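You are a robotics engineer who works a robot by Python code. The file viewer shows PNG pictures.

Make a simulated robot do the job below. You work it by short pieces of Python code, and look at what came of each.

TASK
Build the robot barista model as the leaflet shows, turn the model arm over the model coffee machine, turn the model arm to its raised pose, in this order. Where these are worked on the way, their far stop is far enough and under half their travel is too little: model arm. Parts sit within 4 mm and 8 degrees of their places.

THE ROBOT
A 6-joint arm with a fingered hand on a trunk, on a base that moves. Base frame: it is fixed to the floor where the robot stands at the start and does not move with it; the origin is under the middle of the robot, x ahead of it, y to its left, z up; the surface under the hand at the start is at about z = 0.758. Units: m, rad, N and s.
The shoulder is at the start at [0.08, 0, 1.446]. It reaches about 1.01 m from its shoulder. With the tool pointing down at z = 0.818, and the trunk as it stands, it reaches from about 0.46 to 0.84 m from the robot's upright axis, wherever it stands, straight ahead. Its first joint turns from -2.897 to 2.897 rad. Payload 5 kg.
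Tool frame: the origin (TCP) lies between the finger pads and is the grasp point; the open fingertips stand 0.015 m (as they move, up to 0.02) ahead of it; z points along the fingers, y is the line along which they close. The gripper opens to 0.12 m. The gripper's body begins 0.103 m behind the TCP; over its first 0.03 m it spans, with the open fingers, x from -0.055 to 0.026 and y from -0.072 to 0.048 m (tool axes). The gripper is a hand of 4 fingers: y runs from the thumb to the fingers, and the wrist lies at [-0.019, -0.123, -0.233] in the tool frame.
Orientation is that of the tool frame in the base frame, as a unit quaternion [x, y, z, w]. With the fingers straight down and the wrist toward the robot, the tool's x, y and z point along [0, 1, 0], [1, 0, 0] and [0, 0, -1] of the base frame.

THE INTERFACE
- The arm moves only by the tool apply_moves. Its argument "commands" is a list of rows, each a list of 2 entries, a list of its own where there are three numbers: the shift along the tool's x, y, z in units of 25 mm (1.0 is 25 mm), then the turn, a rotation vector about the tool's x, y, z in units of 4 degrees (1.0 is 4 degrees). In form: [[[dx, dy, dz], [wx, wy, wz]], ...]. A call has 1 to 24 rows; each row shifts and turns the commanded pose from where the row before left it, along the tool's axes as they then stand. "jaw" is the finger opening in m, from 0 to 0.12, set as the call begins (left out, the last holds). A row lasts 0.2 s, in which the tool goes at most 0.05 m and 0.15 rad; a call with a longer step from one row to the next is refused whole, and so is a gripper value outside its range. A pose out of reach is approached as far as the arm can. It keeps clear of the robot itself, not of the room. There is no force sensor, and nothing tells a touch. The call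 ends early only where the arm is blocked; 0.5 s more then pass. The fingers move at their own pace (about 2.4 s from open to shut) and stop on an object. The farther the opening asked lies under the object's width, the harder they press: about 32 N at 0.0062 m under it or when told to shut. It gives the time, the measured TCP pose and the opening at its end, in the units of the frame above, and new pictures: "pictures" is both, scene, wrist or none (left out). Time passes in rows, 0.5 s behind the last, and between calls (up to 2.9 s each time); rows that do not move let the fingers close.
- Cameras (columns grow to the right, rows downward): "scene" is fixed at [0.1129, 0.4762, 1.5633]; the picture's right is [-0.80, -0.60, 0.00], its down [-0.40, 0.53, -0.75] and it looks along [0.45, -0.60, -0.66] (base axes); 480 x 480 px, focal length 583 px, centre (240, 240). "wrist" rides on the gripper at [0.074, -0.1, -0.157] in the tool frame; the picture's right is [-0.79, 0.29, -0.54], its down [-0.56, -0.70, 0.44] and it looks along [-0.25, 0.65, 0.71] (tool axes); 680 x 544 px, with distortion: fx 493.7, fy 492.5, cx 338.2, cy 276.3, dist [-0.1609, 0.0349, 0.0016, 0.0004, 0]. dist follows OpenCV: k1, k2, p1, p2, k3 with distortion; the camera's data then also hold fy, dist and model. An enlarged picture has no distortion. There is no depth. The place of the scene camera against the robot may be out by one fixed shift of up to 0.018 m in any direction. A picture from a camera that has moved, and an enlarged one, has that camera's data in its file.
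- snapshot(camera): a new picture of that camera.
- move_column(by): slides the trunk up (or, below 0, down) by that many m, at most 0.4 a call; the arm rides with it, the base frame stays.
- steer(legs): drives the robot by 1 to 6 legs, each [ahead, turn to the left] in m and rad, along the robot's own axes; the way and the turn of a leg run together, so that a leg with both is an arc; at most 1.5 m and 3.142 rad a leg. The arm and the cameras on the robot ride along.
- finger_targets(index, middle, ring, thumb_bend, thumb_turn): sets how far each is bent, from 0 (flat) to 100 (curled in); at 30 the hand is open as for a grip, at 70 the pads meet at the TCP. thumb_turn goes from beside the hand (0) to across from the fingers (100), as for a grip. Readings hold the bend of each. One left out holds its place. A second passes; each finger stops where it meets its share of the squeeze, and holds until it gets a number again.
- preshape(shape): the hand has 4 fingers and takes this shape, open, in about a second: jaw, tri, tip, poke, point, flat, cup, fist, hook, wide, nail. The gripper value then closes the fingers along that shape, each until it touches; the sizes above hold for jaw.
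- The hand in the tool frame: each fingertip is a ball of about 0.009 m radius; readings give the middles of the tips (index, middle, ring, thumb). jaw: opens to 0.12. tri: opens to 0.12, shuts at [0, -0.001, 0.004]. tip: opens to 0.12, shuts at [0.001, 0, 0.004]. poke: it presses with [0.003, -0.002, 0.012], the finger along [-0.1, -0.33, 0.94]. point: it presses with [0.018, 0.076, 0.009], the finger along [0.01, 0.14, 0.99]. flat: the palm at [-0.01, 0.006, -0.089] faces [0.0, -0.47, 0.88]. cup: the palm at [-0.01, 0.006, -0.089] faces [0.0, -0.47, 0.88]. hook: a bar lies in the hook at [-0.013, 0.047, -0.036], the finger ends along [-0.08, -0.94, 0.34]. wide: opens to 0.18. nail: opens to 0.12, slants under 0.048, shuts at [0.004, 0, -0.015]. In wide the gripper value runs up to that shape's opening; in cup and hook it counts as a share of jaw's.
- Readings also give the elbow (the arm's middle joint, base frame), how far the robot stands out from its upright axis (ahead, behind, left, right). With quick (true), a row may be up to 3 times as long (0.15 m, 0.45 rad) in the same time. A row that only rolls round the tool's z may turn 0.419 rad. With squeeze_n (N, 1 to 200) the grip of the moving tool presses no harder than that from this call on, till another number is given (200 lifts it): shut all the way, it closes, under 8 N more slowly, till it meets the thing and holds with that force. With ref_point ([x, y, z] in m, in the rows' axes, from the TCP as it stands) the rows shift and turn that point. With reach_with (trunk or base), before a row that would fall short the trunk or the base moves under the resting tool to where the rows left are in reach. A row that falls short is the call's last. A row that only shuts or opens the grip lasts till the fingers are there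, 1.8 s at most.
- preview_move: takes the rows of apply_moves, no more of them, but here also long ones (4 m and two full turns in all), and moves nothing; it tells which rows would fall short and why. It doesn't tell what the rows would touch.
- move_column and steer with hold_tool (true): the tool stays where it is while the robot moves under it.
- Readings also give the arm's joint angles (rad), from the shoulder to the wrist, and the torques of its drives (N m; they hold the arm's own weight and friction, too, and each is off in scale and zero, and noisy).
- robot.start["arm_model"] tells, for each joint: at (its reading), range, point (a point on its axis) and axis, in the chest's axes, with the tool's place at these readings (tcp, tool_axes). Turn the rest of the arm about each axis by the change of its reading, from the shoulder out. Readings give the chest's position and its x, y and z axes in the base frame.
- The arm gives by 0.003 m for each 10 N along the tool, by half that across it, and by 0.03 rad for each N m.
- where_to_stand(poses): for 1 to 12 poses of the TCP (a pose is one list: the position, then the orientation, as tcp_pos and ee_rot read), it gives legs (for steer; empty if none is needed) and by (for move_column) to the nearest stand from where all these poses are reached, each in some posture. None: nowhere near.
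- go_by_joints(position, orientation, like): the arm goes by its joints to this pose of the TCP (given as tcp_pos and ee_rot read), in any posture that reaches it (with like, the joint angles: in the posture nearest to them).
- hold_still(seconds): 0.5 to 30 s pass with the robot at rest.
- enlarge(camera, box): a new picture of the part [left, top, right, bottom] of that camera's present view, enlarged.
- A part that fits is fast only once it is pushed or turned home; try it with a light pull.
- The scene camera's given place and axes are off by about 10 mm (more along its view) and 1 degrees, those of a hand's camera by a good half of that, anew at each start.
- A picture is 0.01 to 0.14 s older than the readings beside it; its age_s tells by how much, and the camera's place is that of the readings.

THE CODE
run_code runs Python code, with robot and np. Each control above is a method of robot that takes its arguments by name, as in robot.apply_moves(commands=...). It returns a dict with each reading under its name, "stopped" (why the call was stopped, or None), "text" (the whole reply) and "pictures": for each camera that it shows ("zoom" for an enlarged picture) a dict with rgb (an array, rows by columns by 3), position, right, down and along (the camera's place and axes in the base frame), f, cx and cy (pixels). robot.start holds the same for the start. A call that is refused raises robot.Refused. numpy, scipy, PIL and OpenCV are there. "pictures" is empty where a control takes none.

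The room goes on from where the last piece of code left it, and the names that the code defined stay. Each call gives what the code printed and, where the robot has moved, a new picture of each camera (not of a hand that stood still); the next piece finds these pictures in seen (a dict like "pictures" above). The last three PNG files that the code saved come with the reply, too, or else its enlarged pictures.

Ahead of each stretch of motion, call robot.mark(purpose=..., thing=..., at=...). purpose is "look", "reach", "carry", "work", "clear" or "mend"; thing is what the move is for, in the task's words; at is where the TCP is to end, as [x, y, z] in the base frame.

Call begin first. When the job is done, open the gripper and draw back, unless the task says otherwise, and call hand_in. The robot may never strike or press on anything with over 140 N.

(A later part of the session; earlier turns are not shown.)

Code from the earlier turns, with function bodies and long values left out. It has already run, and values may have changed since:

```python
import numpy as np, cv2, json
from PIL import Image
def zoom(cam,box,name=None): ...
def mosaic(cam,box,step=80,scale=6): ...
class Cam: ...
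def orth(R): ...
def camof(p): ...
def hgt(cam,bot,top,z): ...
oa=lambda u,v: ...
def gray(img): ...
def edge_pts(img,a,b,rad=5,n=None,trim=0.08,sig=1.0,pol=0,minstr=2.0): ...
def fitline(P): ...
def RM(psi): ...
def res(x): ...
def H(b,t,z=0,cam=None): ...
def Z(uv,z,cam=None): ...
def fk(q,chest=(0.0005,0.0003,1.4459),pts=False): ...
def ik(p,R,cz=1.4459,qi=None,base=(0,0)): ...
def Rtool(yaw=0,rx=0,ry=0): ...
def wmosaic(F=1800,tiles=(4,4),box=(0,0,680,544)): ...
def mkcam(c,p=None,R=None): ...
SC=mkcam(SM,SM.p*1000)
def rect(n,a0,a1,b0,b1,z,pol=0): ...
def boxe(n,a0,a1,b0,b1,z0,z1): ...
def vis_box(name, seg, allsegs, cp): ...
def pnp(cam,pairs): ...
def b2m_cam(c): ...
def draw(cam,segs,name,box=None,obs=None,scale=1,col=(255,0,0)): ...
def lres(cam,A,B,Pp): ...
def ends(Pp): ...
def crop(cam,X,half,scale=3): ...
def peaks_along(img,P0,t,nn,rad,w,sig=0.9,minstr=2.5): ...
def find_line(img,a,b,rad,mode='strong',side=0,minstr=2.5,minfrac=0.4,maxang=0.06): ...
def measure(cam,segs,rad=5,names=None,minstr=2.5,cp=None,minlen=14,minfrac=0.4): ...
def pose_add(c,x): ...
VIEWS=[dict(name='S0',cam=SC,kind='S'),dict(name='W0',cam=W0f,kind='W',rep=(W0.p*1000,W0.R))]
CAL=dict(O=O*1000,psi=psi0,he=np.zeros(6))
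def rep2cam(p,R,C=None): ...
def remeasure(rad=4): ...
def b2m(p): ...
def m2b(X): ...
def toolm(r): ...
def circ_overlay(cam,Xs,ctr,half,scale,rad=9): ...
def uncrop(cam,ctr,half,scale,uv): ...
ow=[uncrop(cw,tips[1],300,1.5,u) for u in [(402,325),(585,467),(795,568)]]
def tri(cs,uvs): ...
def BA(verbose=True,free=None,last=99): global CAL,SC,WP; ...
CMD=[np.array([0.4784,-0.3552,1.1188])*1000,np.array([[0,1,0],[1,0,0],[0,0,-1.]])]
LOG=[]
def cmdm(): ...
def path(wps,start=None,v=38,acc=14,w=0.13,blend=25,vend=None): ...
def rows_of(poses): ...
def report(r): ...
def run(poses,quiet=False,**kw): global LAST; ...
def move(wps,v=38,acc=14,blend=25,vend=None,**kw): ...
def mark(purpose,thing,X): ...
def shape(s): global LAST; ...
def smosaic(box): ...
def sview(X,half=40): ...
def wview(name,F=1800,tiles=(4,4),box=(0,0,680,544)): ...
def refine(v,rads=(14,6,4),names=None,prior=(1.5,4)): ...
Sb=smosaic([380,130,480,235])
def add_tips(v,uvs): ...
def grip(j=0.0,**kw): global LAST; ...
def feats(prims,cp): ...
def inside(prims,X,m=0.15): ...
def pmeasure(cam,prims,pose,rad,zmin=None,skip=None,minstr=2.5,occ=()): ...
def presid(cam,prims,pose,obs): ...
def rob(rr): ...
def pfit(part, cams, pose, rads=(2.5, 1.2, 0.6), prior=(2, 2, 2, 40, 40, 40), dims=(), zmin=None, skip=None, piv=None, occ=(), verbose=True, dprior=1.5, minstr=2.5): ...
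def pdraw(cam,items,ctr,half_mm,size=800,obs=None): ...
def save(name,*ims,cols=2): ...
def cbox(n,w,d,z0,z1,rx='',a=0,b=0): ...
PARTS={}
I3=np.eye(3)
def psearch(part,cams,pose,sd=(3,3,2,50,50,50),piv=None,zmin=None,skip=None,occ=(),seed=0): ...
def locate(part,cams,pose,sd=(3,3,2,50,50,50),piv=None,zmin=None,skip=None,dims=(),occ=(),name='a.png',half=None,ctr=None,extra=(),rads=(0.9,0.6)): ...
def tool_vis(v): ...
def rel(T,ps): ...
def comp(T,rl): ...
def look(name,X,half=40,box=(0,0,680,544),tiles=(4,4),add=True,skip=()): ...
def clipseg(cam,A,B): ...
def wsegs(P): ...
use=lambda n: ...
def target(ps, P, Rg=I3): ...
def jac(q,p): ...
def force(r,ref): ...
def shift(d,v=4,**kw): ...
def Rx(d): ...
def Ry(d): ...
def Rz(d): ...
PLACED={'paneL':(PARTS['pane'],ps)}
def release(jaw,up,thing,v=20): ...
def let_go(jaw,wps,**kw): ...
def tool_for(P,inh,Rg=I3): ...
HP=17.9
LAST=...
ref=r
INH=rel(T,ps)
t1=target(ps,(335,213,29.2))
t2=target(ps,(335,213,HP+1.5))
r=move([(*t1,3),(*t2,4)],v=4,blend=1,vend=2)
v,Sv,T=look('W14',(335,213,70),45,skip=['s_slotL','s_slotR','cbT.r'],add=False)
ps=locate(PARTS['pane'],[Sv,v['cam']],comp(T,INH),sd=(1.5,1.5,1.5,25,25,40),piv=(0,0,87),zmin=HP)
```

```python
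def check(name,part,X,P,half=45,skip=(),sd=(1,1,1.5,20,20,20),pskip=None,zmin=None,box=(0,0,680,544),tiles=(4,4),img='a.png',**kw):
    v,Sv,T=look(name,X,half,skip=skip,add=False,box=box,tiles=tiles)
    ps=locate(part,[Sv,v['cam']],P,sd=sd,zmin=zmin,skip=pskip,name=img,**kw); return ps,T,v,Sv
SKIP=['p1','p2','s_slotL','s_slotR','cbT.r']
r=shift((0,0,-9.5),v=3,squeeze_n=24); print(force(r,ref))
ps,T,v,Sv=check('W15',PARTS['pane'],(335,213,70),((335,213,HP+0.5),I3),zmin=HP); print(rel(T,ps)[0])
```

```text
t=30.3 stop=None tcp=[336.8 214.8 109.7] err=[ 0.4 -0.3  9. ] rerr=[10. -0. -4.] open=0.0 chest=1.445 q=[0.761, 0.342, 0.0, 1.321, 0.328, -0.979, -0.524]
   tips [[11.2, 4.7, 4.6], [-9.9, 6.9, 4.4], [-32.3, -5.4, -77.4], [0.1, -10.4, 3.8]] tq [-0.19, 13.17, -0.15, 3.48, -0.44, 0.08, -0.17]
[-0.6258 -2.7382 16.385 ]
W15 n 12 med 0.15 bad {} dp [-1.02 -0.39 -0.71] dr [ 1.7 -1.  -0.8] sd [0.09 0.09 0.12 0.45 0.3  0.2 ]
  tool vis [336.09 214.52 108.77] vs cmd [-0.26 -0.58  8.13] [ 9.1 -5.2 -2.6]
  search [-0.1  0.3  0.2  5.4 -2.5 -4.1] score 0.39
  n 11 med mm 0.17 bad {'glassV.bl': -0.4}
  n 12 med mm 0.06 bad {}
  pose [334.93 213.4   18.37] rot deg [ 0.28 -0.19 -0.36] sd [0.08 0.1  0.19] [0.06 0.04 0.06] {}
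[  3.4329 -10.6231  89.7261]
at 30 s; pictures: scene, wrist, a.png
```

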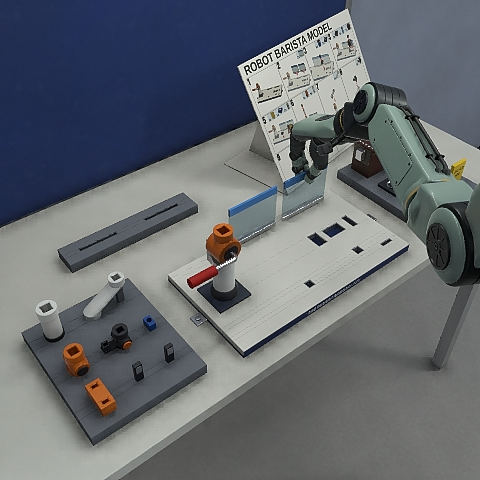

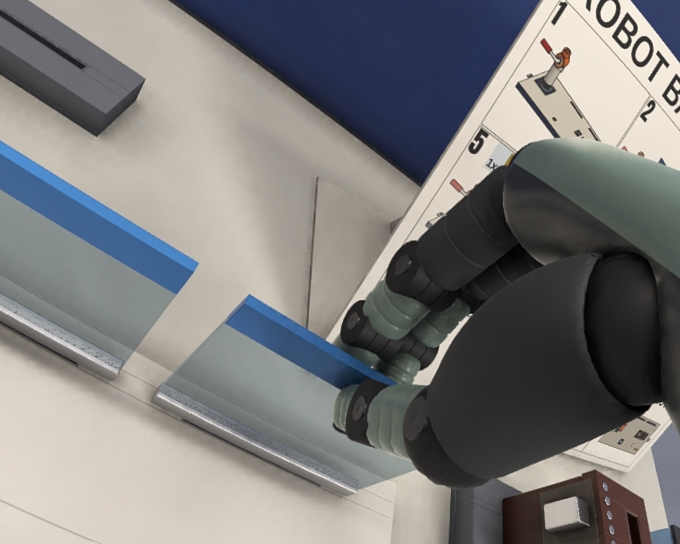

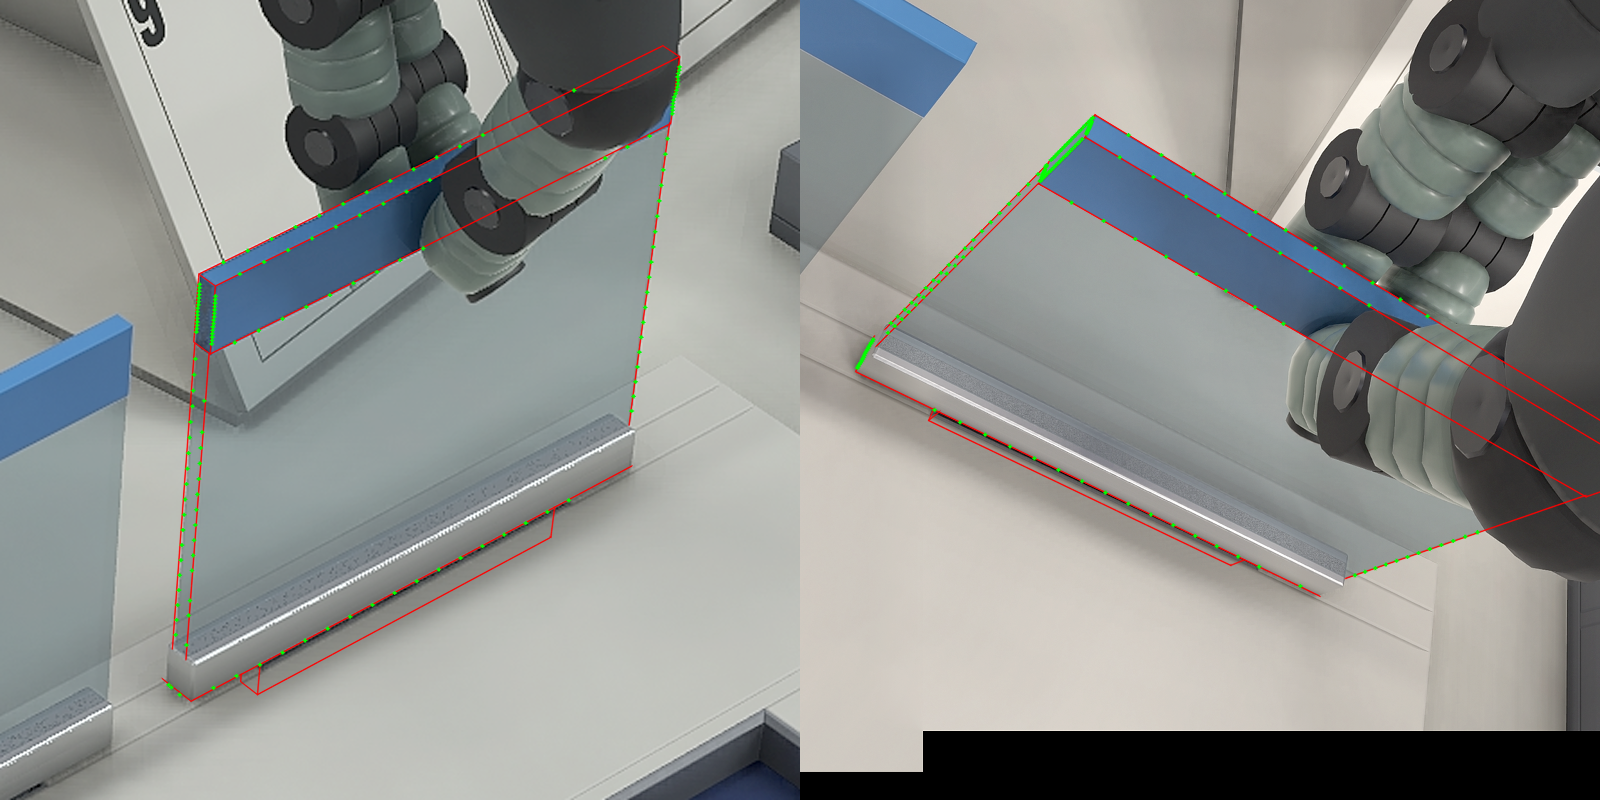

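```python
ps0=ps
r=shift((0,0,12),v=6); print(force(r,ref))
ps,T,v,Sv=check('W16',PARTS['pane'],(335,213,70),ps0,zmin=HP); print(rel(T,ps)[0])
```

```text
t=31.2 stop=None tcp=[336.8 215.9 109.8] err=[ 0.4  0.8 -2.9] rerr=[ 2. -1. -2.] open=0.0 chest=1.4457 q=[0.761, 0.342, 0.0, 1.332, 0.323, -0.997, -0.518]
   tips [[11.2, 4.7, 4.6], [-9.9, 6.9, 4.4], [-32.3, -5.4, -77.4], [0.1, -10.4, 3.8]] tq [-0.16, 21.65, -0.47, 11.71, 0.66, 1.58, 0.01]
[ 0.061   0.9565 -2.0541]
W16 n 12 med 0.17 bad {} dp [-1.3  -0.39 -0.39] dr [ 1.2 -1.4 -0.3] sd [0.09 0.09 0.12 0.45 0.3  0.2 ]
  tool vis [336.12 214.56 109.59] vs cmd [-0.23 -0.53 -3.05] [ 1.3 -3.5 -1.8]
  search [ 0.1 -0.1  0.1 -0.5 -0.4  1.1] score 0.39
  n 11 med mm 0.13 bad {'bandV.bl': -0.4, 'glassV.bl': -0.4}
  n 12 med mm 0.04 bad {}
  pose [334.95 213.43  18.31] rot deg [ 0.27 -0.19 -0.37] sd [0.08 0.1  0.18] [0.06 0.04 0.06] {}
[  3.3725 -10.0127  90.6834]
at 31 s; pictures: scene, wrist, a.png
```

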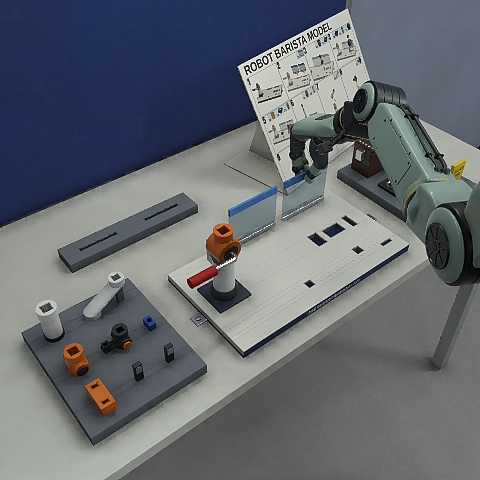

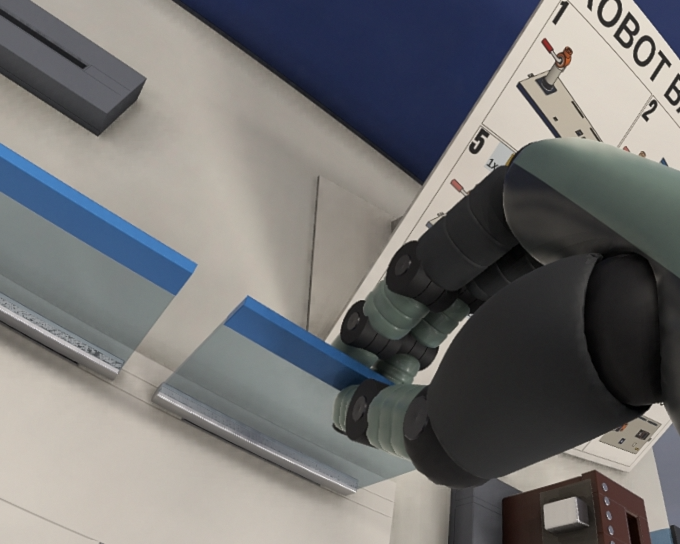

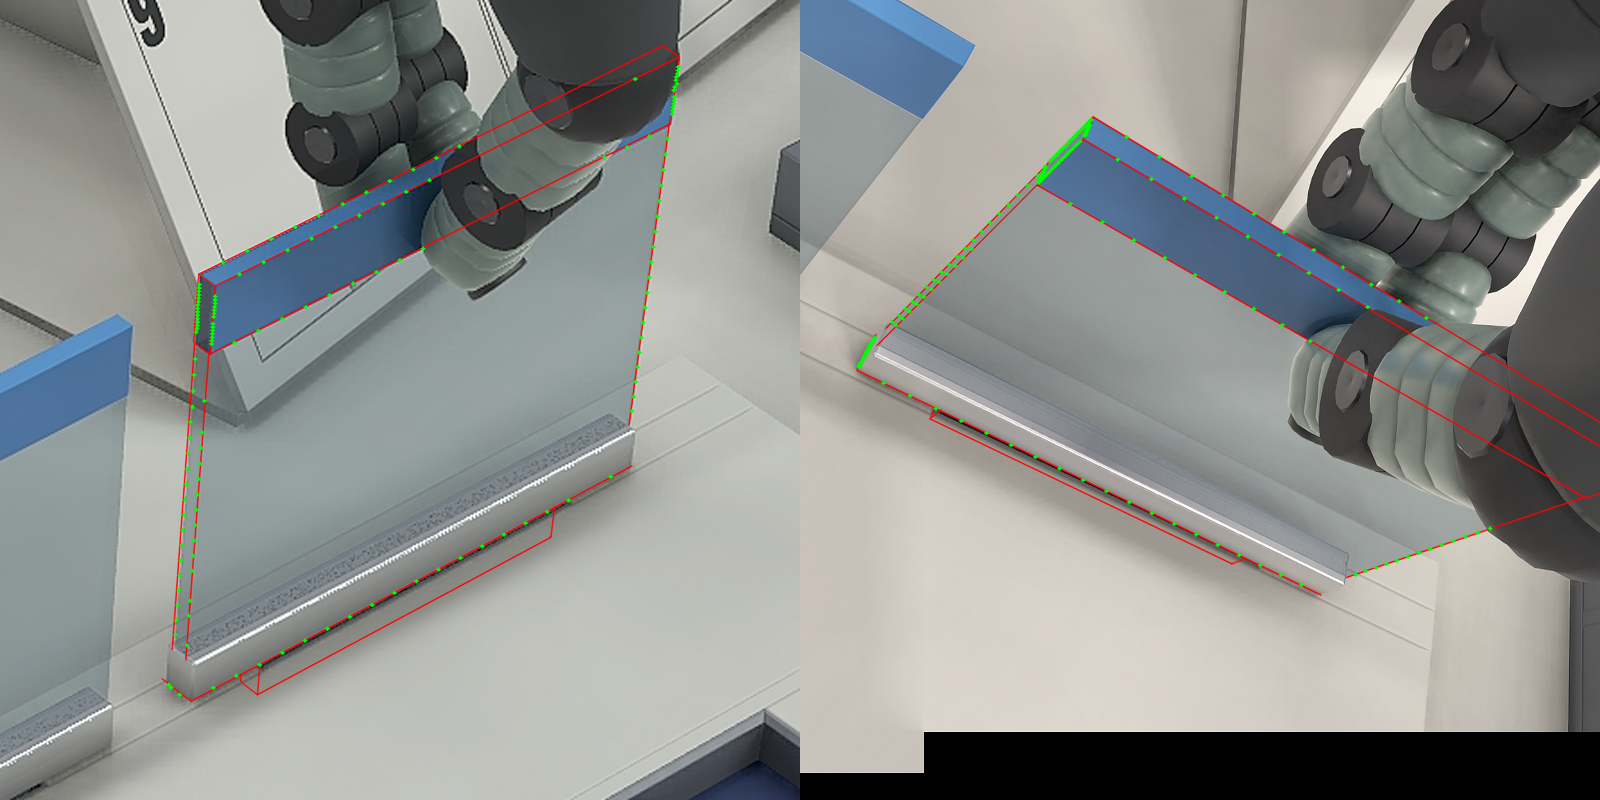

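```python
PLACED['paneR']=(PARTS['pane'],ps); HT=21.8
def cyl(n,r0,z0,r1,z1,rx='',a=0,b=0): return ('cyl',n,(a,b,z0),r0,(a,b,z1),r1,rx)
PARTS['drip']=dict(d=dict(w=35.5,d=53.5,h=7.5,ro=12.5,ri=10.5,rh=10.5,pw=20,pd=32,ph=10),h=40,c=(0,0,2),f=lambda D:[cbox('body',D['w'],D['d'],0,D['h']),cyl('ring',D['ro'],D['h'],D['ro'],D['rh'],'T|S'),cbox('peg',D['pw'],D['pd'],-D['ph'],0,'B|V')])
PARTS['cup']=dict(d=dict(r0=9,r1=11.8,h0=26,h=28,rr=12.8,rc=10.6),h=30,c=(0,0,14),f=lambda D:[cyl('body',D['r0'],0,D['r1'],D['h0'],'B|S'),cyl('rim',D['rr'],D['h0'],D['rr'],D['h'],'T|B'),cyl('cof',D['rc'],D['h']-1,D['rc'],D['h']+0.05,'T')])
PARTS['mach']=dict(d=dict(w=60,d=52,h=73,h0=63,sa=8,sw=17,sd=27,pw=40,pd=24,ph=10),h=62,c=(0,0,32),f=lambda D:[cbox('body',D['w'],D['d'],0,D['h0'],'B|V'),cbox('top',D['w']+1,D['d']+1,D['h0'],D['h'],'T|V'),cbox('sock',D['sw'],D['sd'],D['h']-0.1,D['h'],'T',a=D['sa']),cbox('peg',D['pw'],D['pd'],-D['ph'],0,'B|V')])
PARTS['tank']=dict(d=dict(w=18,d=48,h0=66,h=69,lw=20,ld=50,pw=10,pd=32,ph=10),h=58,c=(0,0,32),f=lambda D:[cbox('body',D['w'],D['d'],0,D['h0'],'B|V'),cbox('lid',D['lw'],D['ld'],D['h0'],D['h']),cbox('peg',D['pw'],D['pd'],-D['ph'],0,'B|V')])
PARTS['hop']=dict(d=dict(w=28,d=38,h0=11,h=13,lw=29.5,ld=40,pw=12,pd=22,ph=8),h=35,c=(0,0,5),f=lambda D:[cbox('body',D['w'],D['d'],0,D['h0'],'B|V'),cbox('lid',D['lw'],D['ld'],D['h0'],D['h']),cbox('peg',D['pw'],D['pd'],-D['ph'],0,'B|V')])
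PARTS['milk']=dict(d=dict(w=21,d=21,h=56.5,rc=4,hc=60,pw=14,pd=14,ph=10),h=48,c=(0,0,25),f=lambda D:[cbox('body',D['w'],D['d'],0,D['h']),cyl('cap',D['rc'],D['h'],D['rc'],D['hc'],'T'),cbox('peg',D['pw'],D['pd'],-D['ph'],0,'B|V')])
PARTS['menu']=dict(d=dict(w=40,d=7,h=57,pw=24,pd=5,ph=10),h=50,c=(0,0,25),f=lambda D:[cbox('body',D['w'],D['d'],0,D['h']),cbox('peg',D['pw'],D['pd'],-D['ph'],0,'B|V')])
PARTS['pad']=dict(d=dict(w=33,d=36,z0=6,h=14,rc=9.5,nw=16,pw=12,pd=12,ph=10),h=35,c=(0,0,5),f=lambda D:[cbox('body',D['w'],D['d'],D['z0'],D['h']),cyl('dot',D['rc'],D['h']-1,D['rc'],D['h']+0.2,'T'),cbox('neck',D['nw'],D['nw'],0,D['z0'],'B'),cbox('peg',D['pw'],D['pd'],-D['ph'],0,'B|V')])
c0=mkcam(VIEWS[0]['cam']); cb=mkcam(Sb,SC.p,SC.R); cm=mkcam(c0,c0.p/1000)
ob2=lambda u,v:np.array([2400+u,930+v])
print('cup',Z(oa(988,768),HT,cm),'pad',Z(oa(855,822),HT+14,cm),'drip ring',Z(oa(608,686),HT+10.5,cm))
HOME={}
ims=[]
for n,P,dims,cam in [('drip',(540,141),('w','d','h','ro','rh'),c0),('cup',(600,60),('r0','r1','h0','h','rr','rc'),c0),('mach',(556,226),('w','d','h','sa','sw','sd'),c0),('tank',(652,226),('w','d','h0','h','lw','ld'),c0),('hop',(604,141),('w','d','h0','h','lw','ld'),c0),('milk',(663,141),('w','d','h','rc','hc'),c0),('menu',(660,60),('w','d','h'),cb),('pad',(540,60),('w','d','z0','h','rc'),c0)]:
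    print(n); pp=psearch(PARTS[n],[cam],((*P,HT),I3),sd=(4,3,.01,.1,.1,.1),zmin=HT)
    pp,OB=pfit(PARTS[n],[cam],pp,rads=(1.6,1.0,0.6),prior=(2,2,.01,.1,.1,.1),dims=dims,zmin=HT); HOME[n]=pp[0]
    ims.append(pdraw(cam,[(PARTS[n],pp)],pp[0]+PARTS[n]['c'],PARTS[n]['h'],size=560,obs=OB[0]))
save('a.png',*ims,cols=3)
```

```text
cup [600.1  69.3  21.8] pad [540.4  66.5  35.8] drip ring [539.9 141.3  32.3]
drip
  search [-1.3 -0.5  0.  -0.   0.   0. ] score 0.4
  n 14 med mm 0.09 bad {'ringT.5': 0.4}
  pose [538.45 140.4   21.8 ] rot deg [-0.  0.  0.] sd [0.23 0.16 0.01] [0.01 0.01 0.01] {'w': (34.87, 0.31), 'd': (52.92, 0.24), 'h': (7.58, 0.23), 'ro': (12.38, 0.15), 'rh': (11.63, 0.24)}
cup
  search [-3.3  8.3  0.  -0.   0.  -0. ] score 0.46
  n 20 med mm 0.03 bad {}
  pose [597.27  68.47  21.8 ] rot deg [-0.  0. -0.] sd [0.39 0.22 0.01] [0.01 0.01 0.01] {'r0': (9.11, 0.24), 'r1': (12.23, 0.27), 'h0': (25.6, 0.35), 'h': (27.5, 0.31), 'rr': (13.09, 0.11), 'rc': (10.89, 0.12)}
mach
  search [ 1.5  1.9  0.   0.   0.  -0. ] score 0.27
  n 13 med mm 0.1 bad {'topT.f': -0.5, 'topV.fl': 0.4}
  pose [557.44 227.63  21.8 ] rot deg [ 0.  0. -0.] sd [1.25 0.91 0.01] [0.01 0.01 0.01] {'w': (60.59, 0.32), 'd': (52.66, 0.28), 'h': (72.89, 0.95), 'sa': (7.9, 0.24), 'sw': (15.95, 0.35), 'sd': (25.96, 0.43)}
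tank
  search [ 0.6  0.7 -0.  -0.  -0.   0. ] score 0.37
  n 11 med mm 0.08 bad {'bodyB.f': 0.5}
  pose [651.31 225.84  21.8 ] rot deg [-0. -0.  0.] sd [0.36 0.23 0.01] [0.01 0.01 0.01] {'w': (16.27, 0.48), 'd': (49.53, 0.3), 'h0': (67.17, 0.31), 'h': (70.19, 0.27), 'lw': (20.77, 0.37), 'ld': (50.57, 0.34)}
hop
  search [-2.8 -0.2  0.  -0.  -0.  -0. ] score 0.34
  n 10 med mm 0.04 bad {}
  pose [602.16 140.23  21.8 ] rot deg [-0. -0. -0.] sd [0.29 0.18 0.01] [0.01 0.01 0.01] {'w': (28.52, 0.55), 'd': (38.74, 0.35), 'h0': (11.0, 0.29), 'h': (13.02, 0.24), 'lw': (31.6, 0.33), 'ld': (41.49, 0.26)}
milk
  search [-0.7 -1.2 -0.  -0.  -0.   0. ] score 0.32
  n 10 med mm 0.11 bad {'bodyT.l': -0.4}
  pose [662.56 140.25  21.8 ] rot deg [-0. -0.  0.] sd [0.28 0.16 0.01] [0.01 0.01 0.01] {'w': (21.67, 0.35), 'd': (21.62, 0.2), 'h': (56.64, 0.24), 'rc': (3.64, 1.29), 'hc': (60.58, 0.86)}
menu
  search [ 2.7  8.5 -0.   0.  -0.  -0. ] score 0.26
  n 5 med mm 0.03 bad {}
  pose [662.65  68.18  21.8 ] rot deg [ 0. -0. -0.] sd [1.42 0.72 0.01] [0.01 0.01 0.01] {'w': (40.02, 1.45), 'd': (7.81, 0.18), 'h': (56.84, 1.01)}
pad
  search [-0.5  6.4 -0.  -0.  -0.  -0. ] score 0.28
  n 13 med mm 0.07 bad {'dotT.1': -1.0, 'dotT.3': 0.4, 'dotT.5': -1.0}
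  pose [539.1   65.75  21.8 ] rot deg [-0. -0. -0.] sd [1.02 0.58 0.01] [0.01 0.01 0.01] {'w': (34.35, 0.29), 'd': (34.37, 0.22), 'z0': (5.67, 0.88), 'h': (13.79, 0.86), 'rc': (9.36, 0.23)}
at 31 s; pictures: a.png
```

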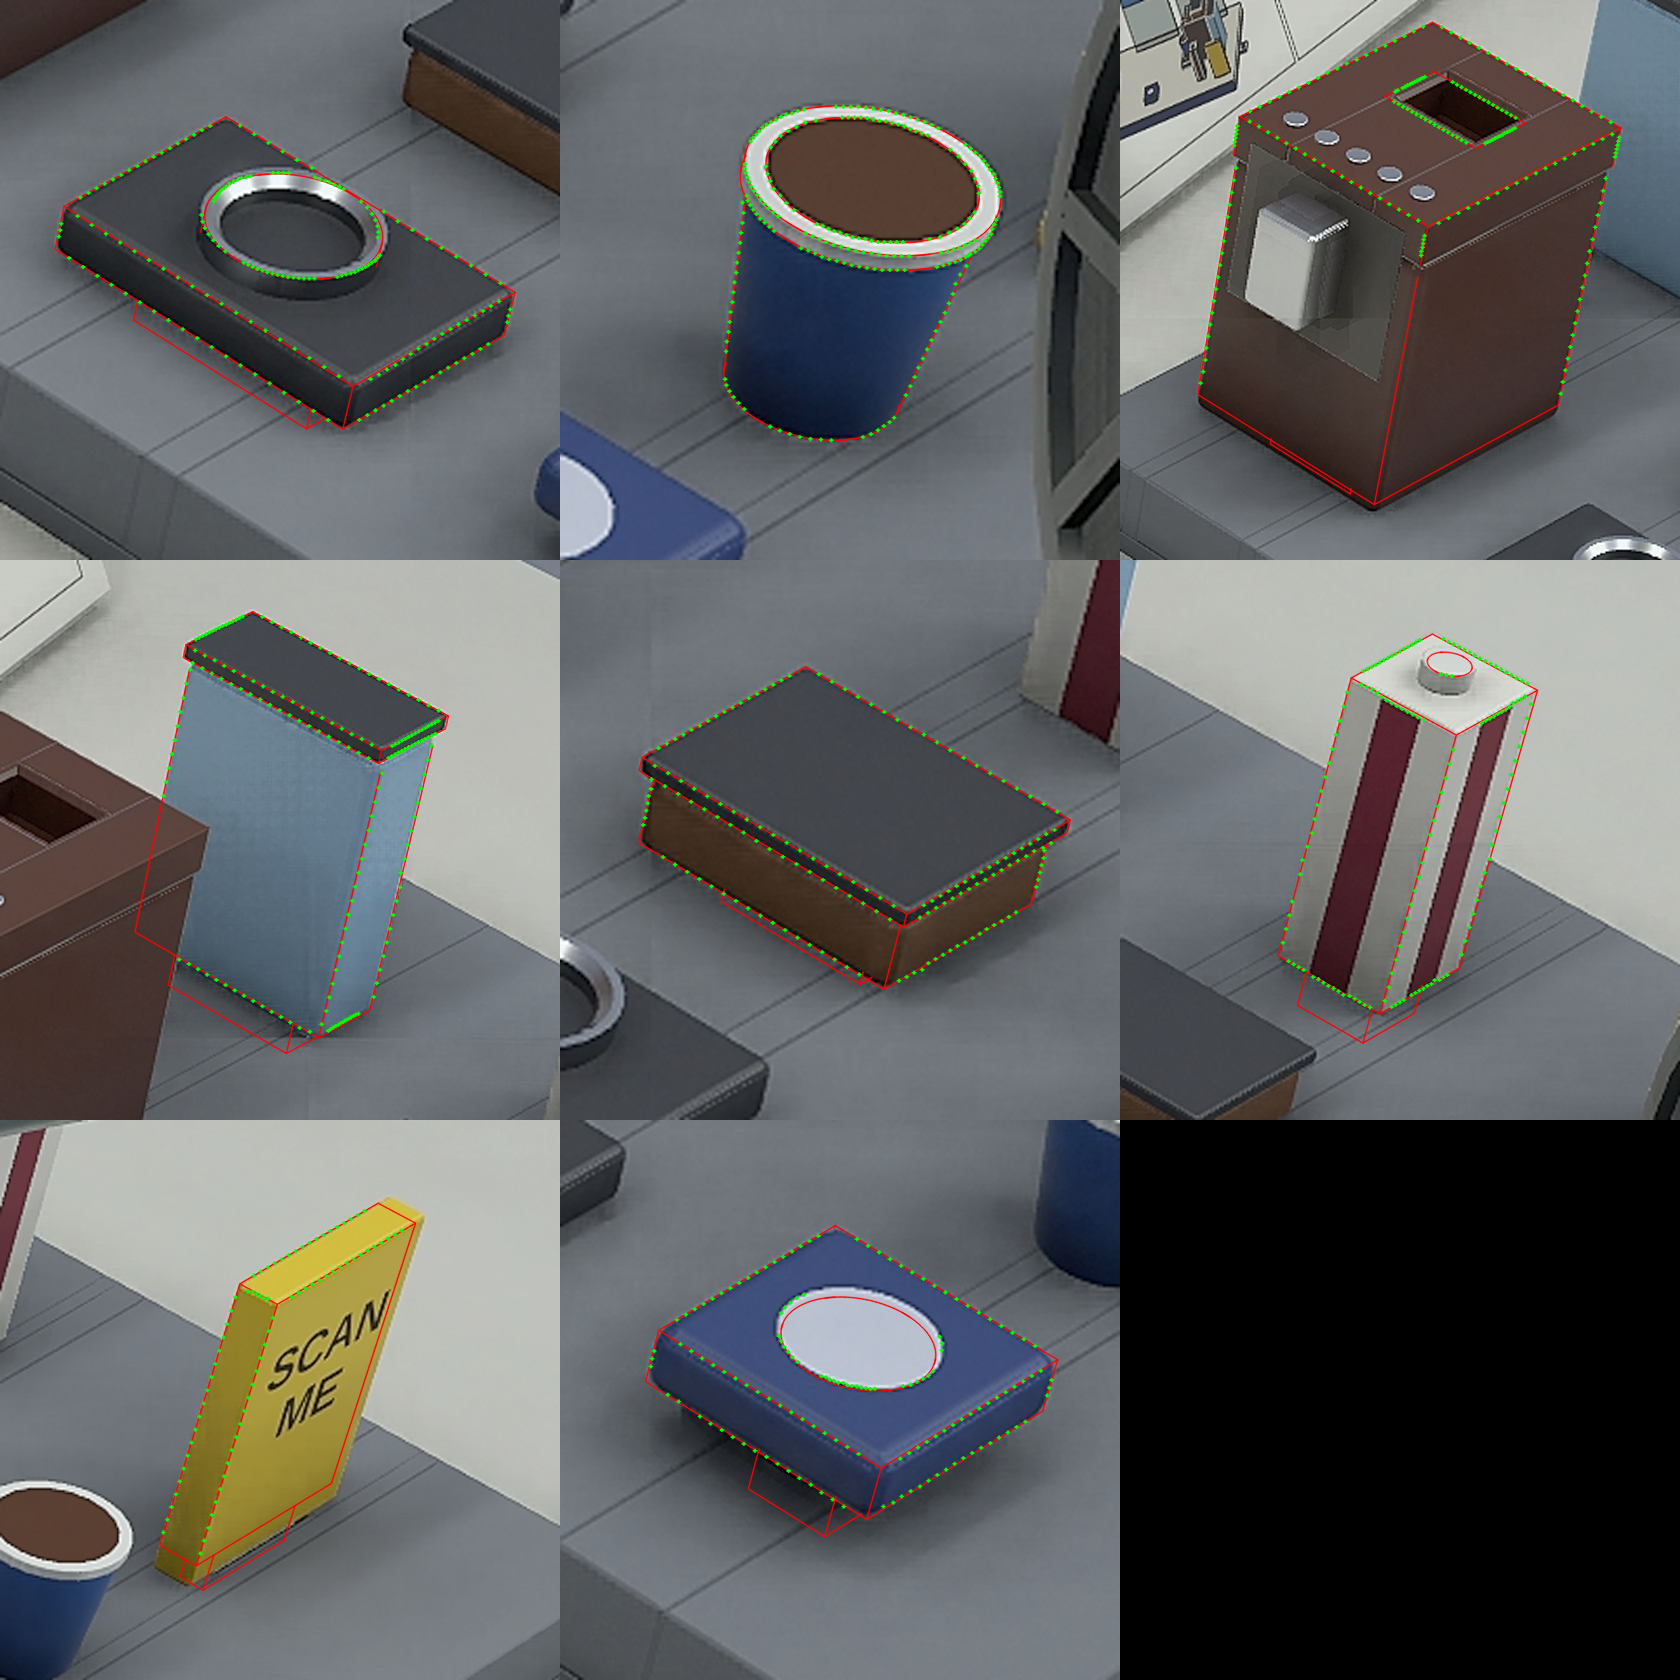

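```python
def intool(vv,uv,xp):
    T=tool_vis(vv); X=vv['cam'].onplane(uv,T[0]+T[1][:,0]*xp,T[1][:,0]); return (T[1].T@(X-T[0])).round(1)
V={vv['name']:vv for vv in VIEWS}
off=np.array([int(x) for x in (ow[0]-np.array([402,325])/1.5+.5)])
print('open120',[intool(V['W0'],off+np.array(u)/1.5,18) for u in [(420,205),(611,75)]])
print('open40',[intool(V['W1'],np.array(u)/.7+[0,800],20) for u in [(1078,250),(1194,119)]],'thumb',[intool(V['W1'],np.array(u)/.7+[0,800],11) for u in [(1015,735),(1203,722)]])
print('open0',[intool(V['W3'],np.array(u)/.7,20) for u in [(1043,920),(1168,777)]],'thumb',[intool(V['W3'],np.array(u)/.7,11) for u in [(1053,1140),(1198,1172)]])
Sh=smosaic([260,85,380,200]); Image.fromarray(Sh.img[510:1200,1560:2280]).resize((1440,1380)).save('a.png')
for cz in (1.446,1.38,1.3,1.2):
  for yaw in (0,-90):
    s_=f'{cz} {yaw} '
    for n,X in dict(drip=(538,140,35),dripS=(293,125,31),up=(400,130,150),cup=(597,68,40),mach=(557,227,80),machUp=(557,227,150),tank=(651,226,78),milk=(662,140,68),menu=(662,65,68),padS=(195,45,35)).items():
        q,e=ik(m2b(X),RM(CAL['psi'])@Rtool(yaw),cz); s_+=f'| {n} '+(f'{q[3]:.2f} {q[4]:.1f} {q[5]:.2f} ' if e<1e-4 else f'no {e*1000:.0f} ')
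    print(s_)
```

```text
open120 [array([ 18. ,  63.4, -13. ]), array([ 18. ,  59.4, -37.6])]
open40 [array([20. , 43. , -7.3]), array([ 20. ,  56.3, -33.4])] thumb [array([ 11. , -40.6, -18.7]), array([ 11. , -45.8, -54.7])]
open0 [array([20. , 17.6, -9.2]), array([ 20. ,  32.4, -34.7])] thumb [array([ 11. , -18.4, -16.3]), array([ 11. , -32.5, -50. ])]
1.446 0 | drip no 2 | dripS 1.39 0.4 -1.00 | up 1.49 0.4 -1.33 | cup no 4 | mach no 34 | machUp no 6 | tank no 86 | milk no 57 | menu no 29 | padS 1.73 0.3 -1.01 
1.446 -90 | drip 0.54 -0.7 -0.96 | dripS 1.20 -0.6 -1.41 | up 1.43 -0.6 -1.55 | cup 0.78 -0.6 -0.97 | mach no 30 | machUp no 3 | tank no 71 | milk no 30 | menu 0.56 -0.6 -0.88 | padS 1.51 -0.6 -1.61 
1.38 0 | drip 0.81 0.5 -1.08 | dripS 1.59 0.3 -1.19 | up 1.63 0.4 -1.49 | cup 0.79 0.6 -1.16 | mach no 8 | machUp 0.65 0.5 -1.13 | tank no 60 | milk no 31 | menu no 2 | padS 1.92 0.2 -1.19 
1.38 -90 | drip 0.92 -0.6 -1.19 | dripS 1.41 -0.6 -1.57 | up 1.57 -0.6 -1.70 | cup 1.07 -0.5 -1.17 | mach no 4 | machUp 0.70 -0.6 -1.28 | tank no 44 | milk no 2 | menu 0.91 -0.5 -1.12 | padS 1.71 -0.7 -1.76 
1.3 0 | drip 1.09 0.5 -1.30 | dripS 1.78 0.3 -1.40 | up 1.76 0.4 -1.68 | cup 1.07 0.5 -1.38 | mach 0.69 0.5 -1.16 | machUp 0.88 0.5 -1.34 | tank no 36 | milk no 6 | menu 0.77 0.6 -1.32 | padS 2.11 0.2 -1.43 
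1.3 -90 | drip 1.18 -0.5 -1.40 | dripS 1.61 -0.6 -1.75 | up 1.69 -0.6 -1.86 | cup 1.30 -0.5 -1.38 | mach 0.74 -0.6 -1.31 | machUp 0.92 -0.5 -1.47 | tank no 19 | milk 0.78 -0.5 -1.21 | menu 1.14 -0.4 -1.33 | padS 1.90 -0.7 -1.94 
1.2 0 | drip 1.30 0.5 -1.53 | dripS 1.96 0.3 -1.67 | up 1.85 0.4 -1.90 | cup 1.28 0.5 -1.60 | mach 0.94 0.4 -1.40 | machUp 1.02 0.4 -1.53 | tank no 15 | milk 0.68 0.5 -1.36 | menu 1.01 0.6 -1.55 | padS 2.30 0.2 -1.74 
1.2 -90 | drip 1.38 -0.5 -1.62 | dripS 1.79 -0.7 -1.96 | up no 11 | cup 1.48 -0.5 -1.60 | mach 0.97 -0.5 -1.53 | machUp 1.05 -0.5 -1.66 | tank 0.40 -0.5 -1.22 | milk 1.01 -0.5 -1.44 | menu 1.32 -0.4 -1.55 | padS no 37
at 31 s; pictures: a.png
```

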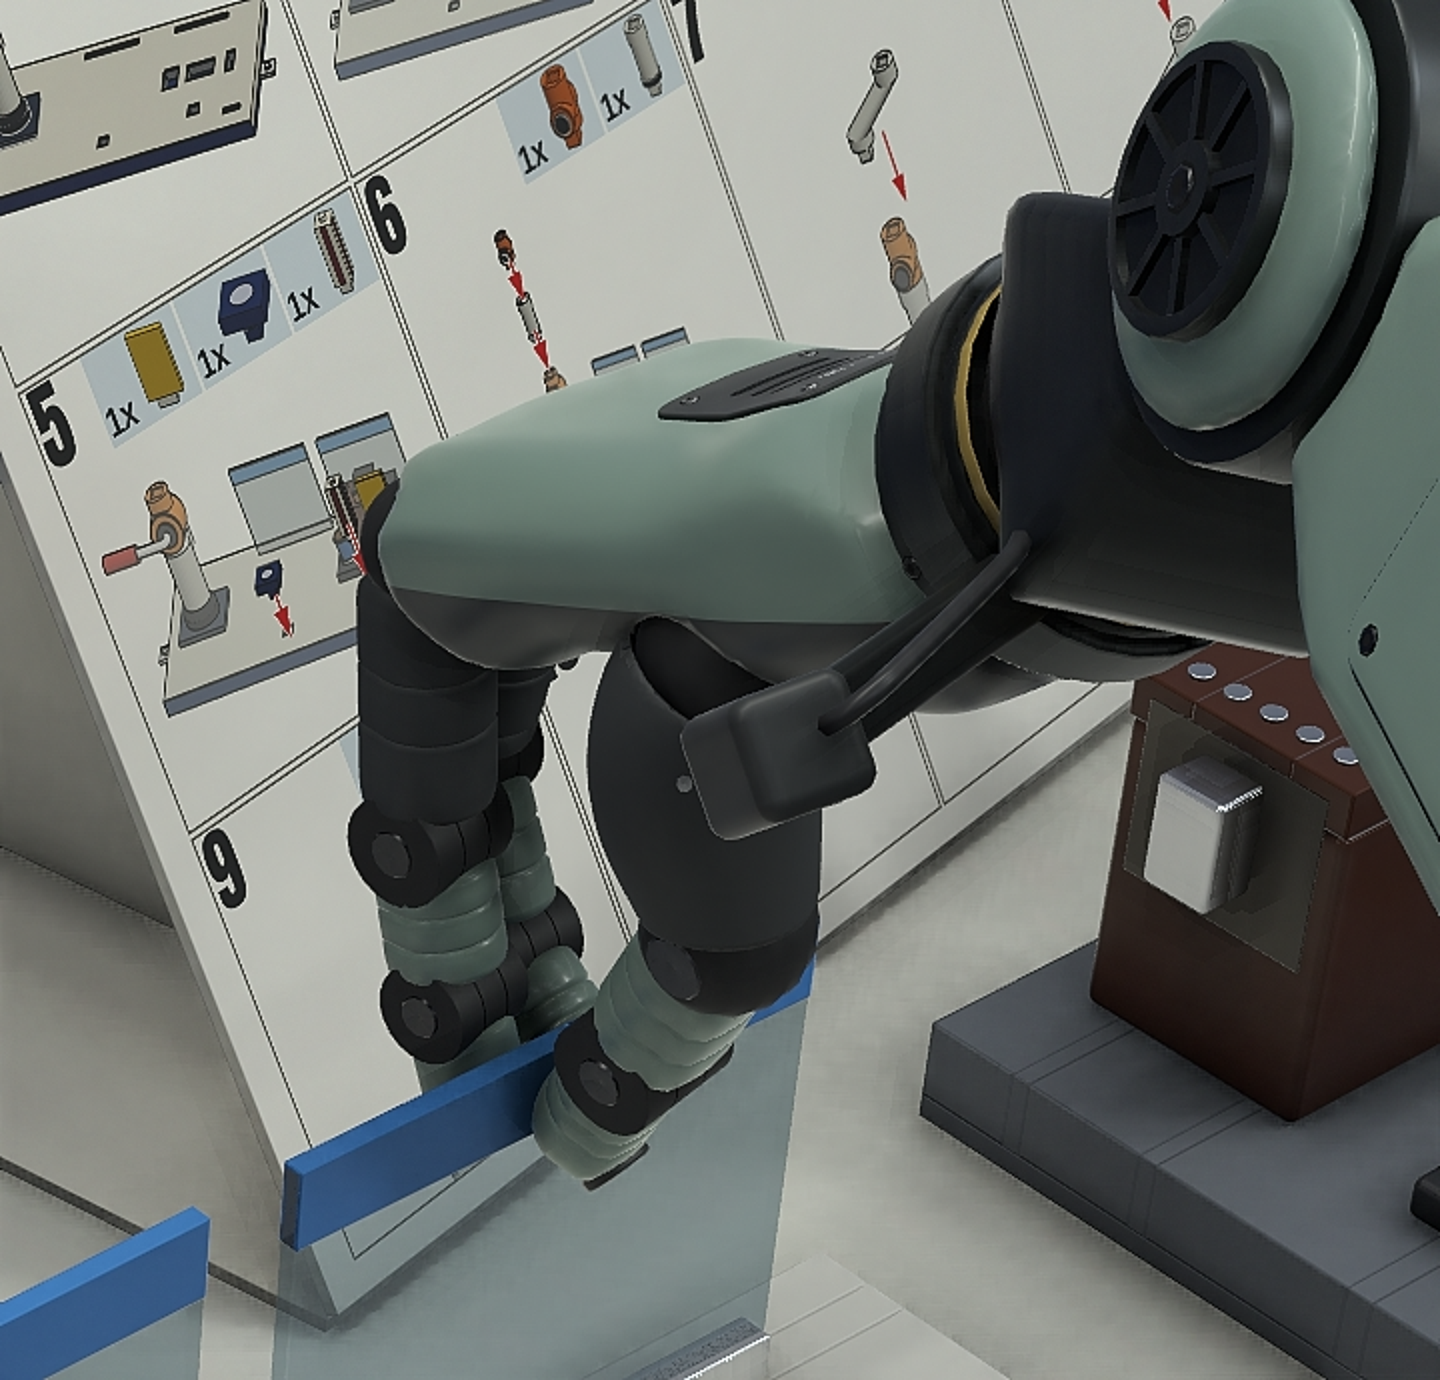

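```python
Image.fromarray(v['cam'].img[900:2000,1300:2200]).save('a.png')
Image.fromarray(VIEWS[0]['cam'].img[0:620,1900:2600]).resize((1400,1240)).save('b.png')
Image.fromarray(V['W0']['cam'].img[650:1400,1500:2400]).save('c.png')
```

```text
at 31 s; pictures: a.png, b.png, c.png
```

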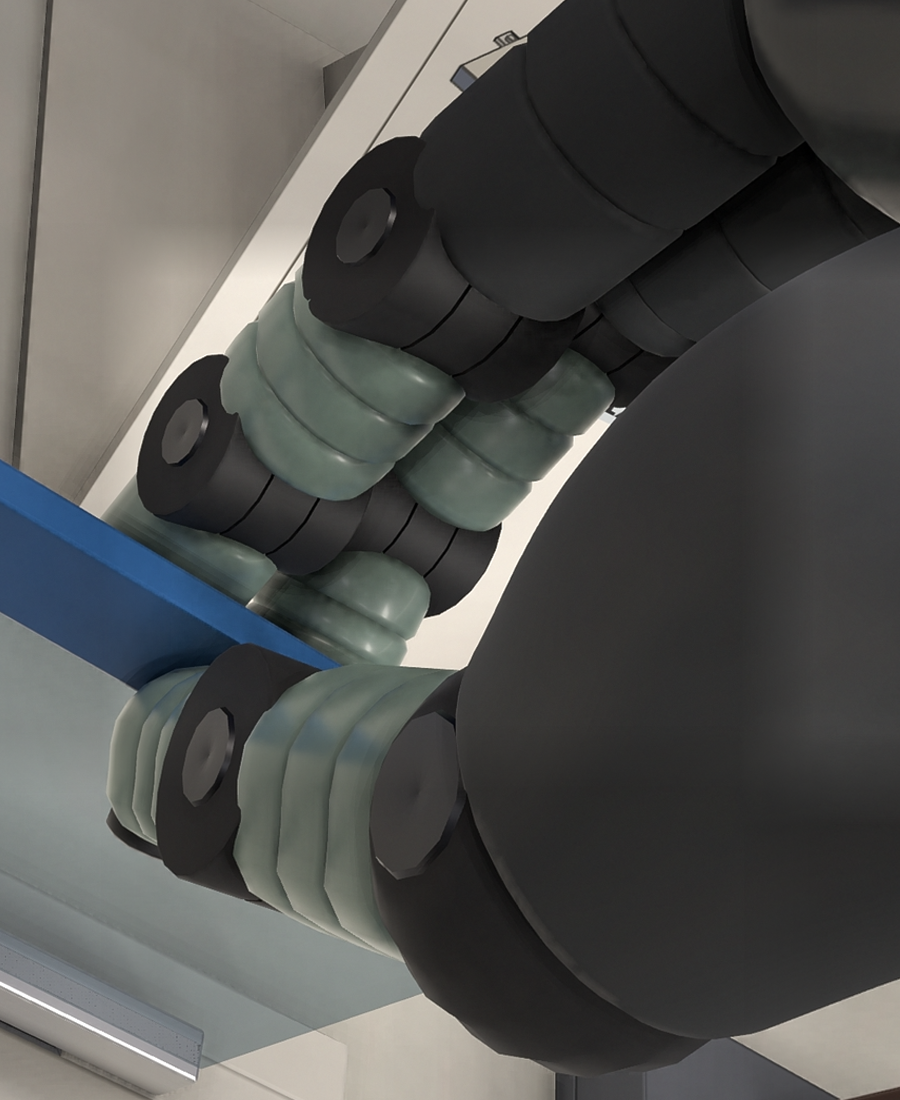

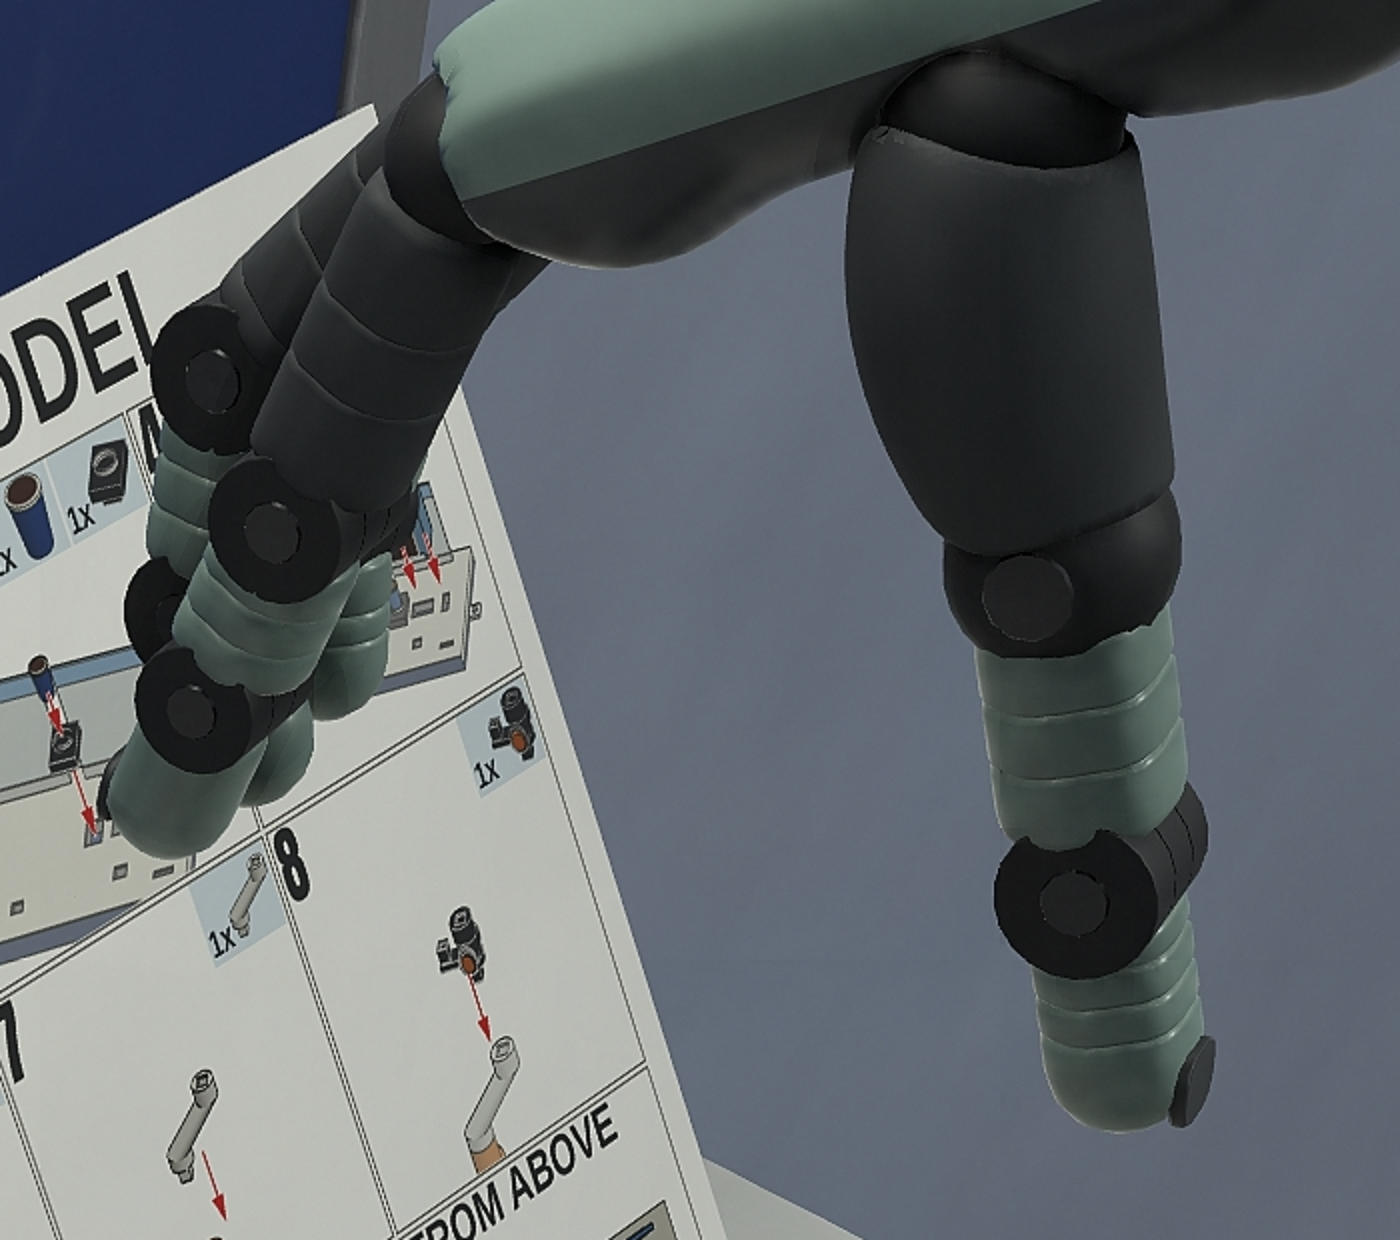

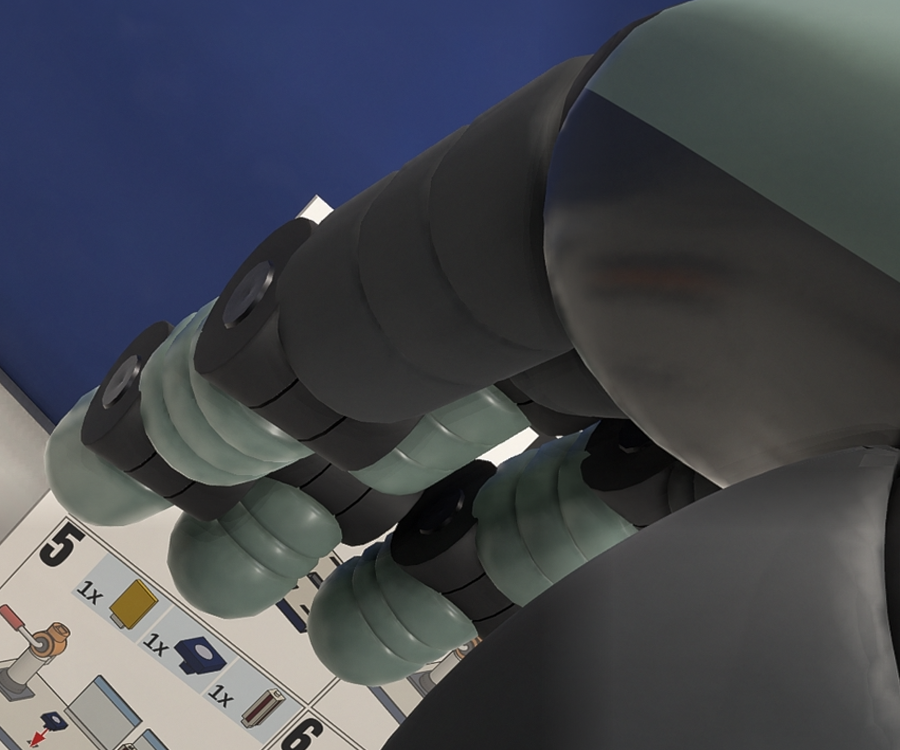

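```python
def tt(vv,uw,us):
    X,e=tri([vv['cam'],SC],[np.array(uw,float),np.array(us,float)]); T=tool_vis(vv); return (T[1].T@(X-T[0])).round(1),round(e[0],1)
for n,uw,us in [('DIP',(182,432),(420,1017)),('PIP',(362,226),(392,855)),('tDIP',(206,757),(597,1082)),('tMCP',(413,795),(672,970))]:
    print('shut',n,tt(v,np.array(uw)+[1300,900],np.array(us)/2+[1560,510]))
for n,uw,us in [('DIP',(120,378),(192,712)),('PIP',(247,292),(272,531))]:
    print('open',n,tt(V['W0'],np.array(uw)+[1500,650],np.array(us)/2+[1900,0]))
T0=tool_vis(V['W0'])
for n,us,xp in [('midPIP',(212,381),-4),('midDIP',(180,612),-4),('tDIP',(1074,903),11),('tMCP',(1027,597),11)]:
    X=SC.onplane(np.array(us)/2+[1900,0],T0[0]+T0[1][:,0]*xp,T0[1][:,0]); print('open',n,(T0[1].T@(X-T0[0])).round(1))
for xp in (20,22,24): print('open40',xp,[intool(V['W1'],np.array(u)/.7+[0,800],xp) for u in [(1078,250),(1194,119)]])
```

```text
shut DIP (array([ 22.3,  11. , -14. ]), np.float64(0.0))
shut PIP (array([ 24.3,  21.1, -42.7]), np.float64(0.1))
shut tDIP (array([ 12.2, -23.1, -20.4]), np.float64(0.2))
shut tMCP (array([ 16.3, -39.2, -58.3]), np.float64(0.0))
open DIP (array([ 18.9,  62. , -14.1]), np.float64(0.2))
open PIP (array([ 21.2,  52.2, -42.8]), np.float64(0.0))
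open midPIP [ -4.   76.5 -48.4]
open midDIP [ -4.   77.2 -15.6]
open tDIP [ 11.  -62.  -20.7]
open tMCP [ 11.  -47.7 -57.5]
open40 20 [array([20. , 43. , -7.3]), array([ 20. ,  56.3, -33.4])]
open40 22 [array([ 22. ,  38.4, -12. ]), array([ 22. ,  51.3, -37.3])]
open40 24 [array([ 24. ,  33.8, -16.7]), array([ 24. ,  46.2, -41.1])]
at 31 s; pictures: none, as the robot has not moved
```

```python
def column(by,**kw):
    global LAST
    z0=LAST['chest position'][2]; r=robot.move_column(by=by,**kw); LAST=r
    if not kw.get('hold_tool'): CMD[0][2]+=by*1000
    LOG.append((CMD[0].copy(),CMD[1].copy(),{a:b for a,b in r.items() if a!='pictures'})); report(r); return r
Rg=Rtool(-90,-2.2); p,R=cmdm()
mark('reach','drip tray',(538.5,140.3,36))
r=let_go(0.03,[(p+[0,0,45],R,25),((538.5,140.3,215),Rg)],blend=25)
r=column(-0.145)
v,Sv,T=look('W17',(545,140,50),40)
```

```text
t=36.1 stop=None tcp=[539.5 140.5 216.4] err=[1.  0.2 1.4] rerr=[5. 3. 2.] open=30.2 chest=1.4456 q=[0.82, 0.579, 0.0, 1.274, -0.564, -1.459, 0.956]
   tips [[11.1, 24.3, 5.2], [-10.1, 24.6, 6.0], [-33.1, -8.3, -64.8], [-0.6, -25.7, 2.2]] tq [-0.35, 25.38, -0.45, 8.92, -1.32, 1.06, 0.0]
t=38.5 stop=None tcp=[539.7 140.1  70.9] err=[ 1.2 -0.2  0.9] rerr=[7. 1. 2.] open=30.2 chest=1.3011 q=[0.819, 0.581, 0.0, 1.274, -0.564, -1.457, 0.955]
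   tips [[11.1, 24.3, 5.2], [-10.1, 24.6, 6.0], [-33.1, -8.3, -64.8], [-0.6, -25.7, 2.2]] tq [0.24, 25.26, -0.67, 9.47, -1.19, 1.05, 0.1]
numpy/_core/fromnumeric.py:3860: RuntimeWarning: Mean of empty slice.
  return _methods._mean(a, axis=axis, dtype=dtype,
numpy/_core/_methods.py:144: RuntimeWarning: invalid value encountered in scalar divide
  ret = ret.dtype.type(ret / rcount)
W17 n 0 med nan bad {} dp [0. 0. 0.] dr [0. 0. 0.] sd [1.5 1.5 1.5 4.  4.  4. ]
  tool vis [540.08 140.45  71.13] vs cmd [1.58 0.15 1.13] [1.8 0.6 4.8]
at 38 s; pictures: scene, wrist, 445_zoom.png, 446_zoom.png, 447_zoom.png
```

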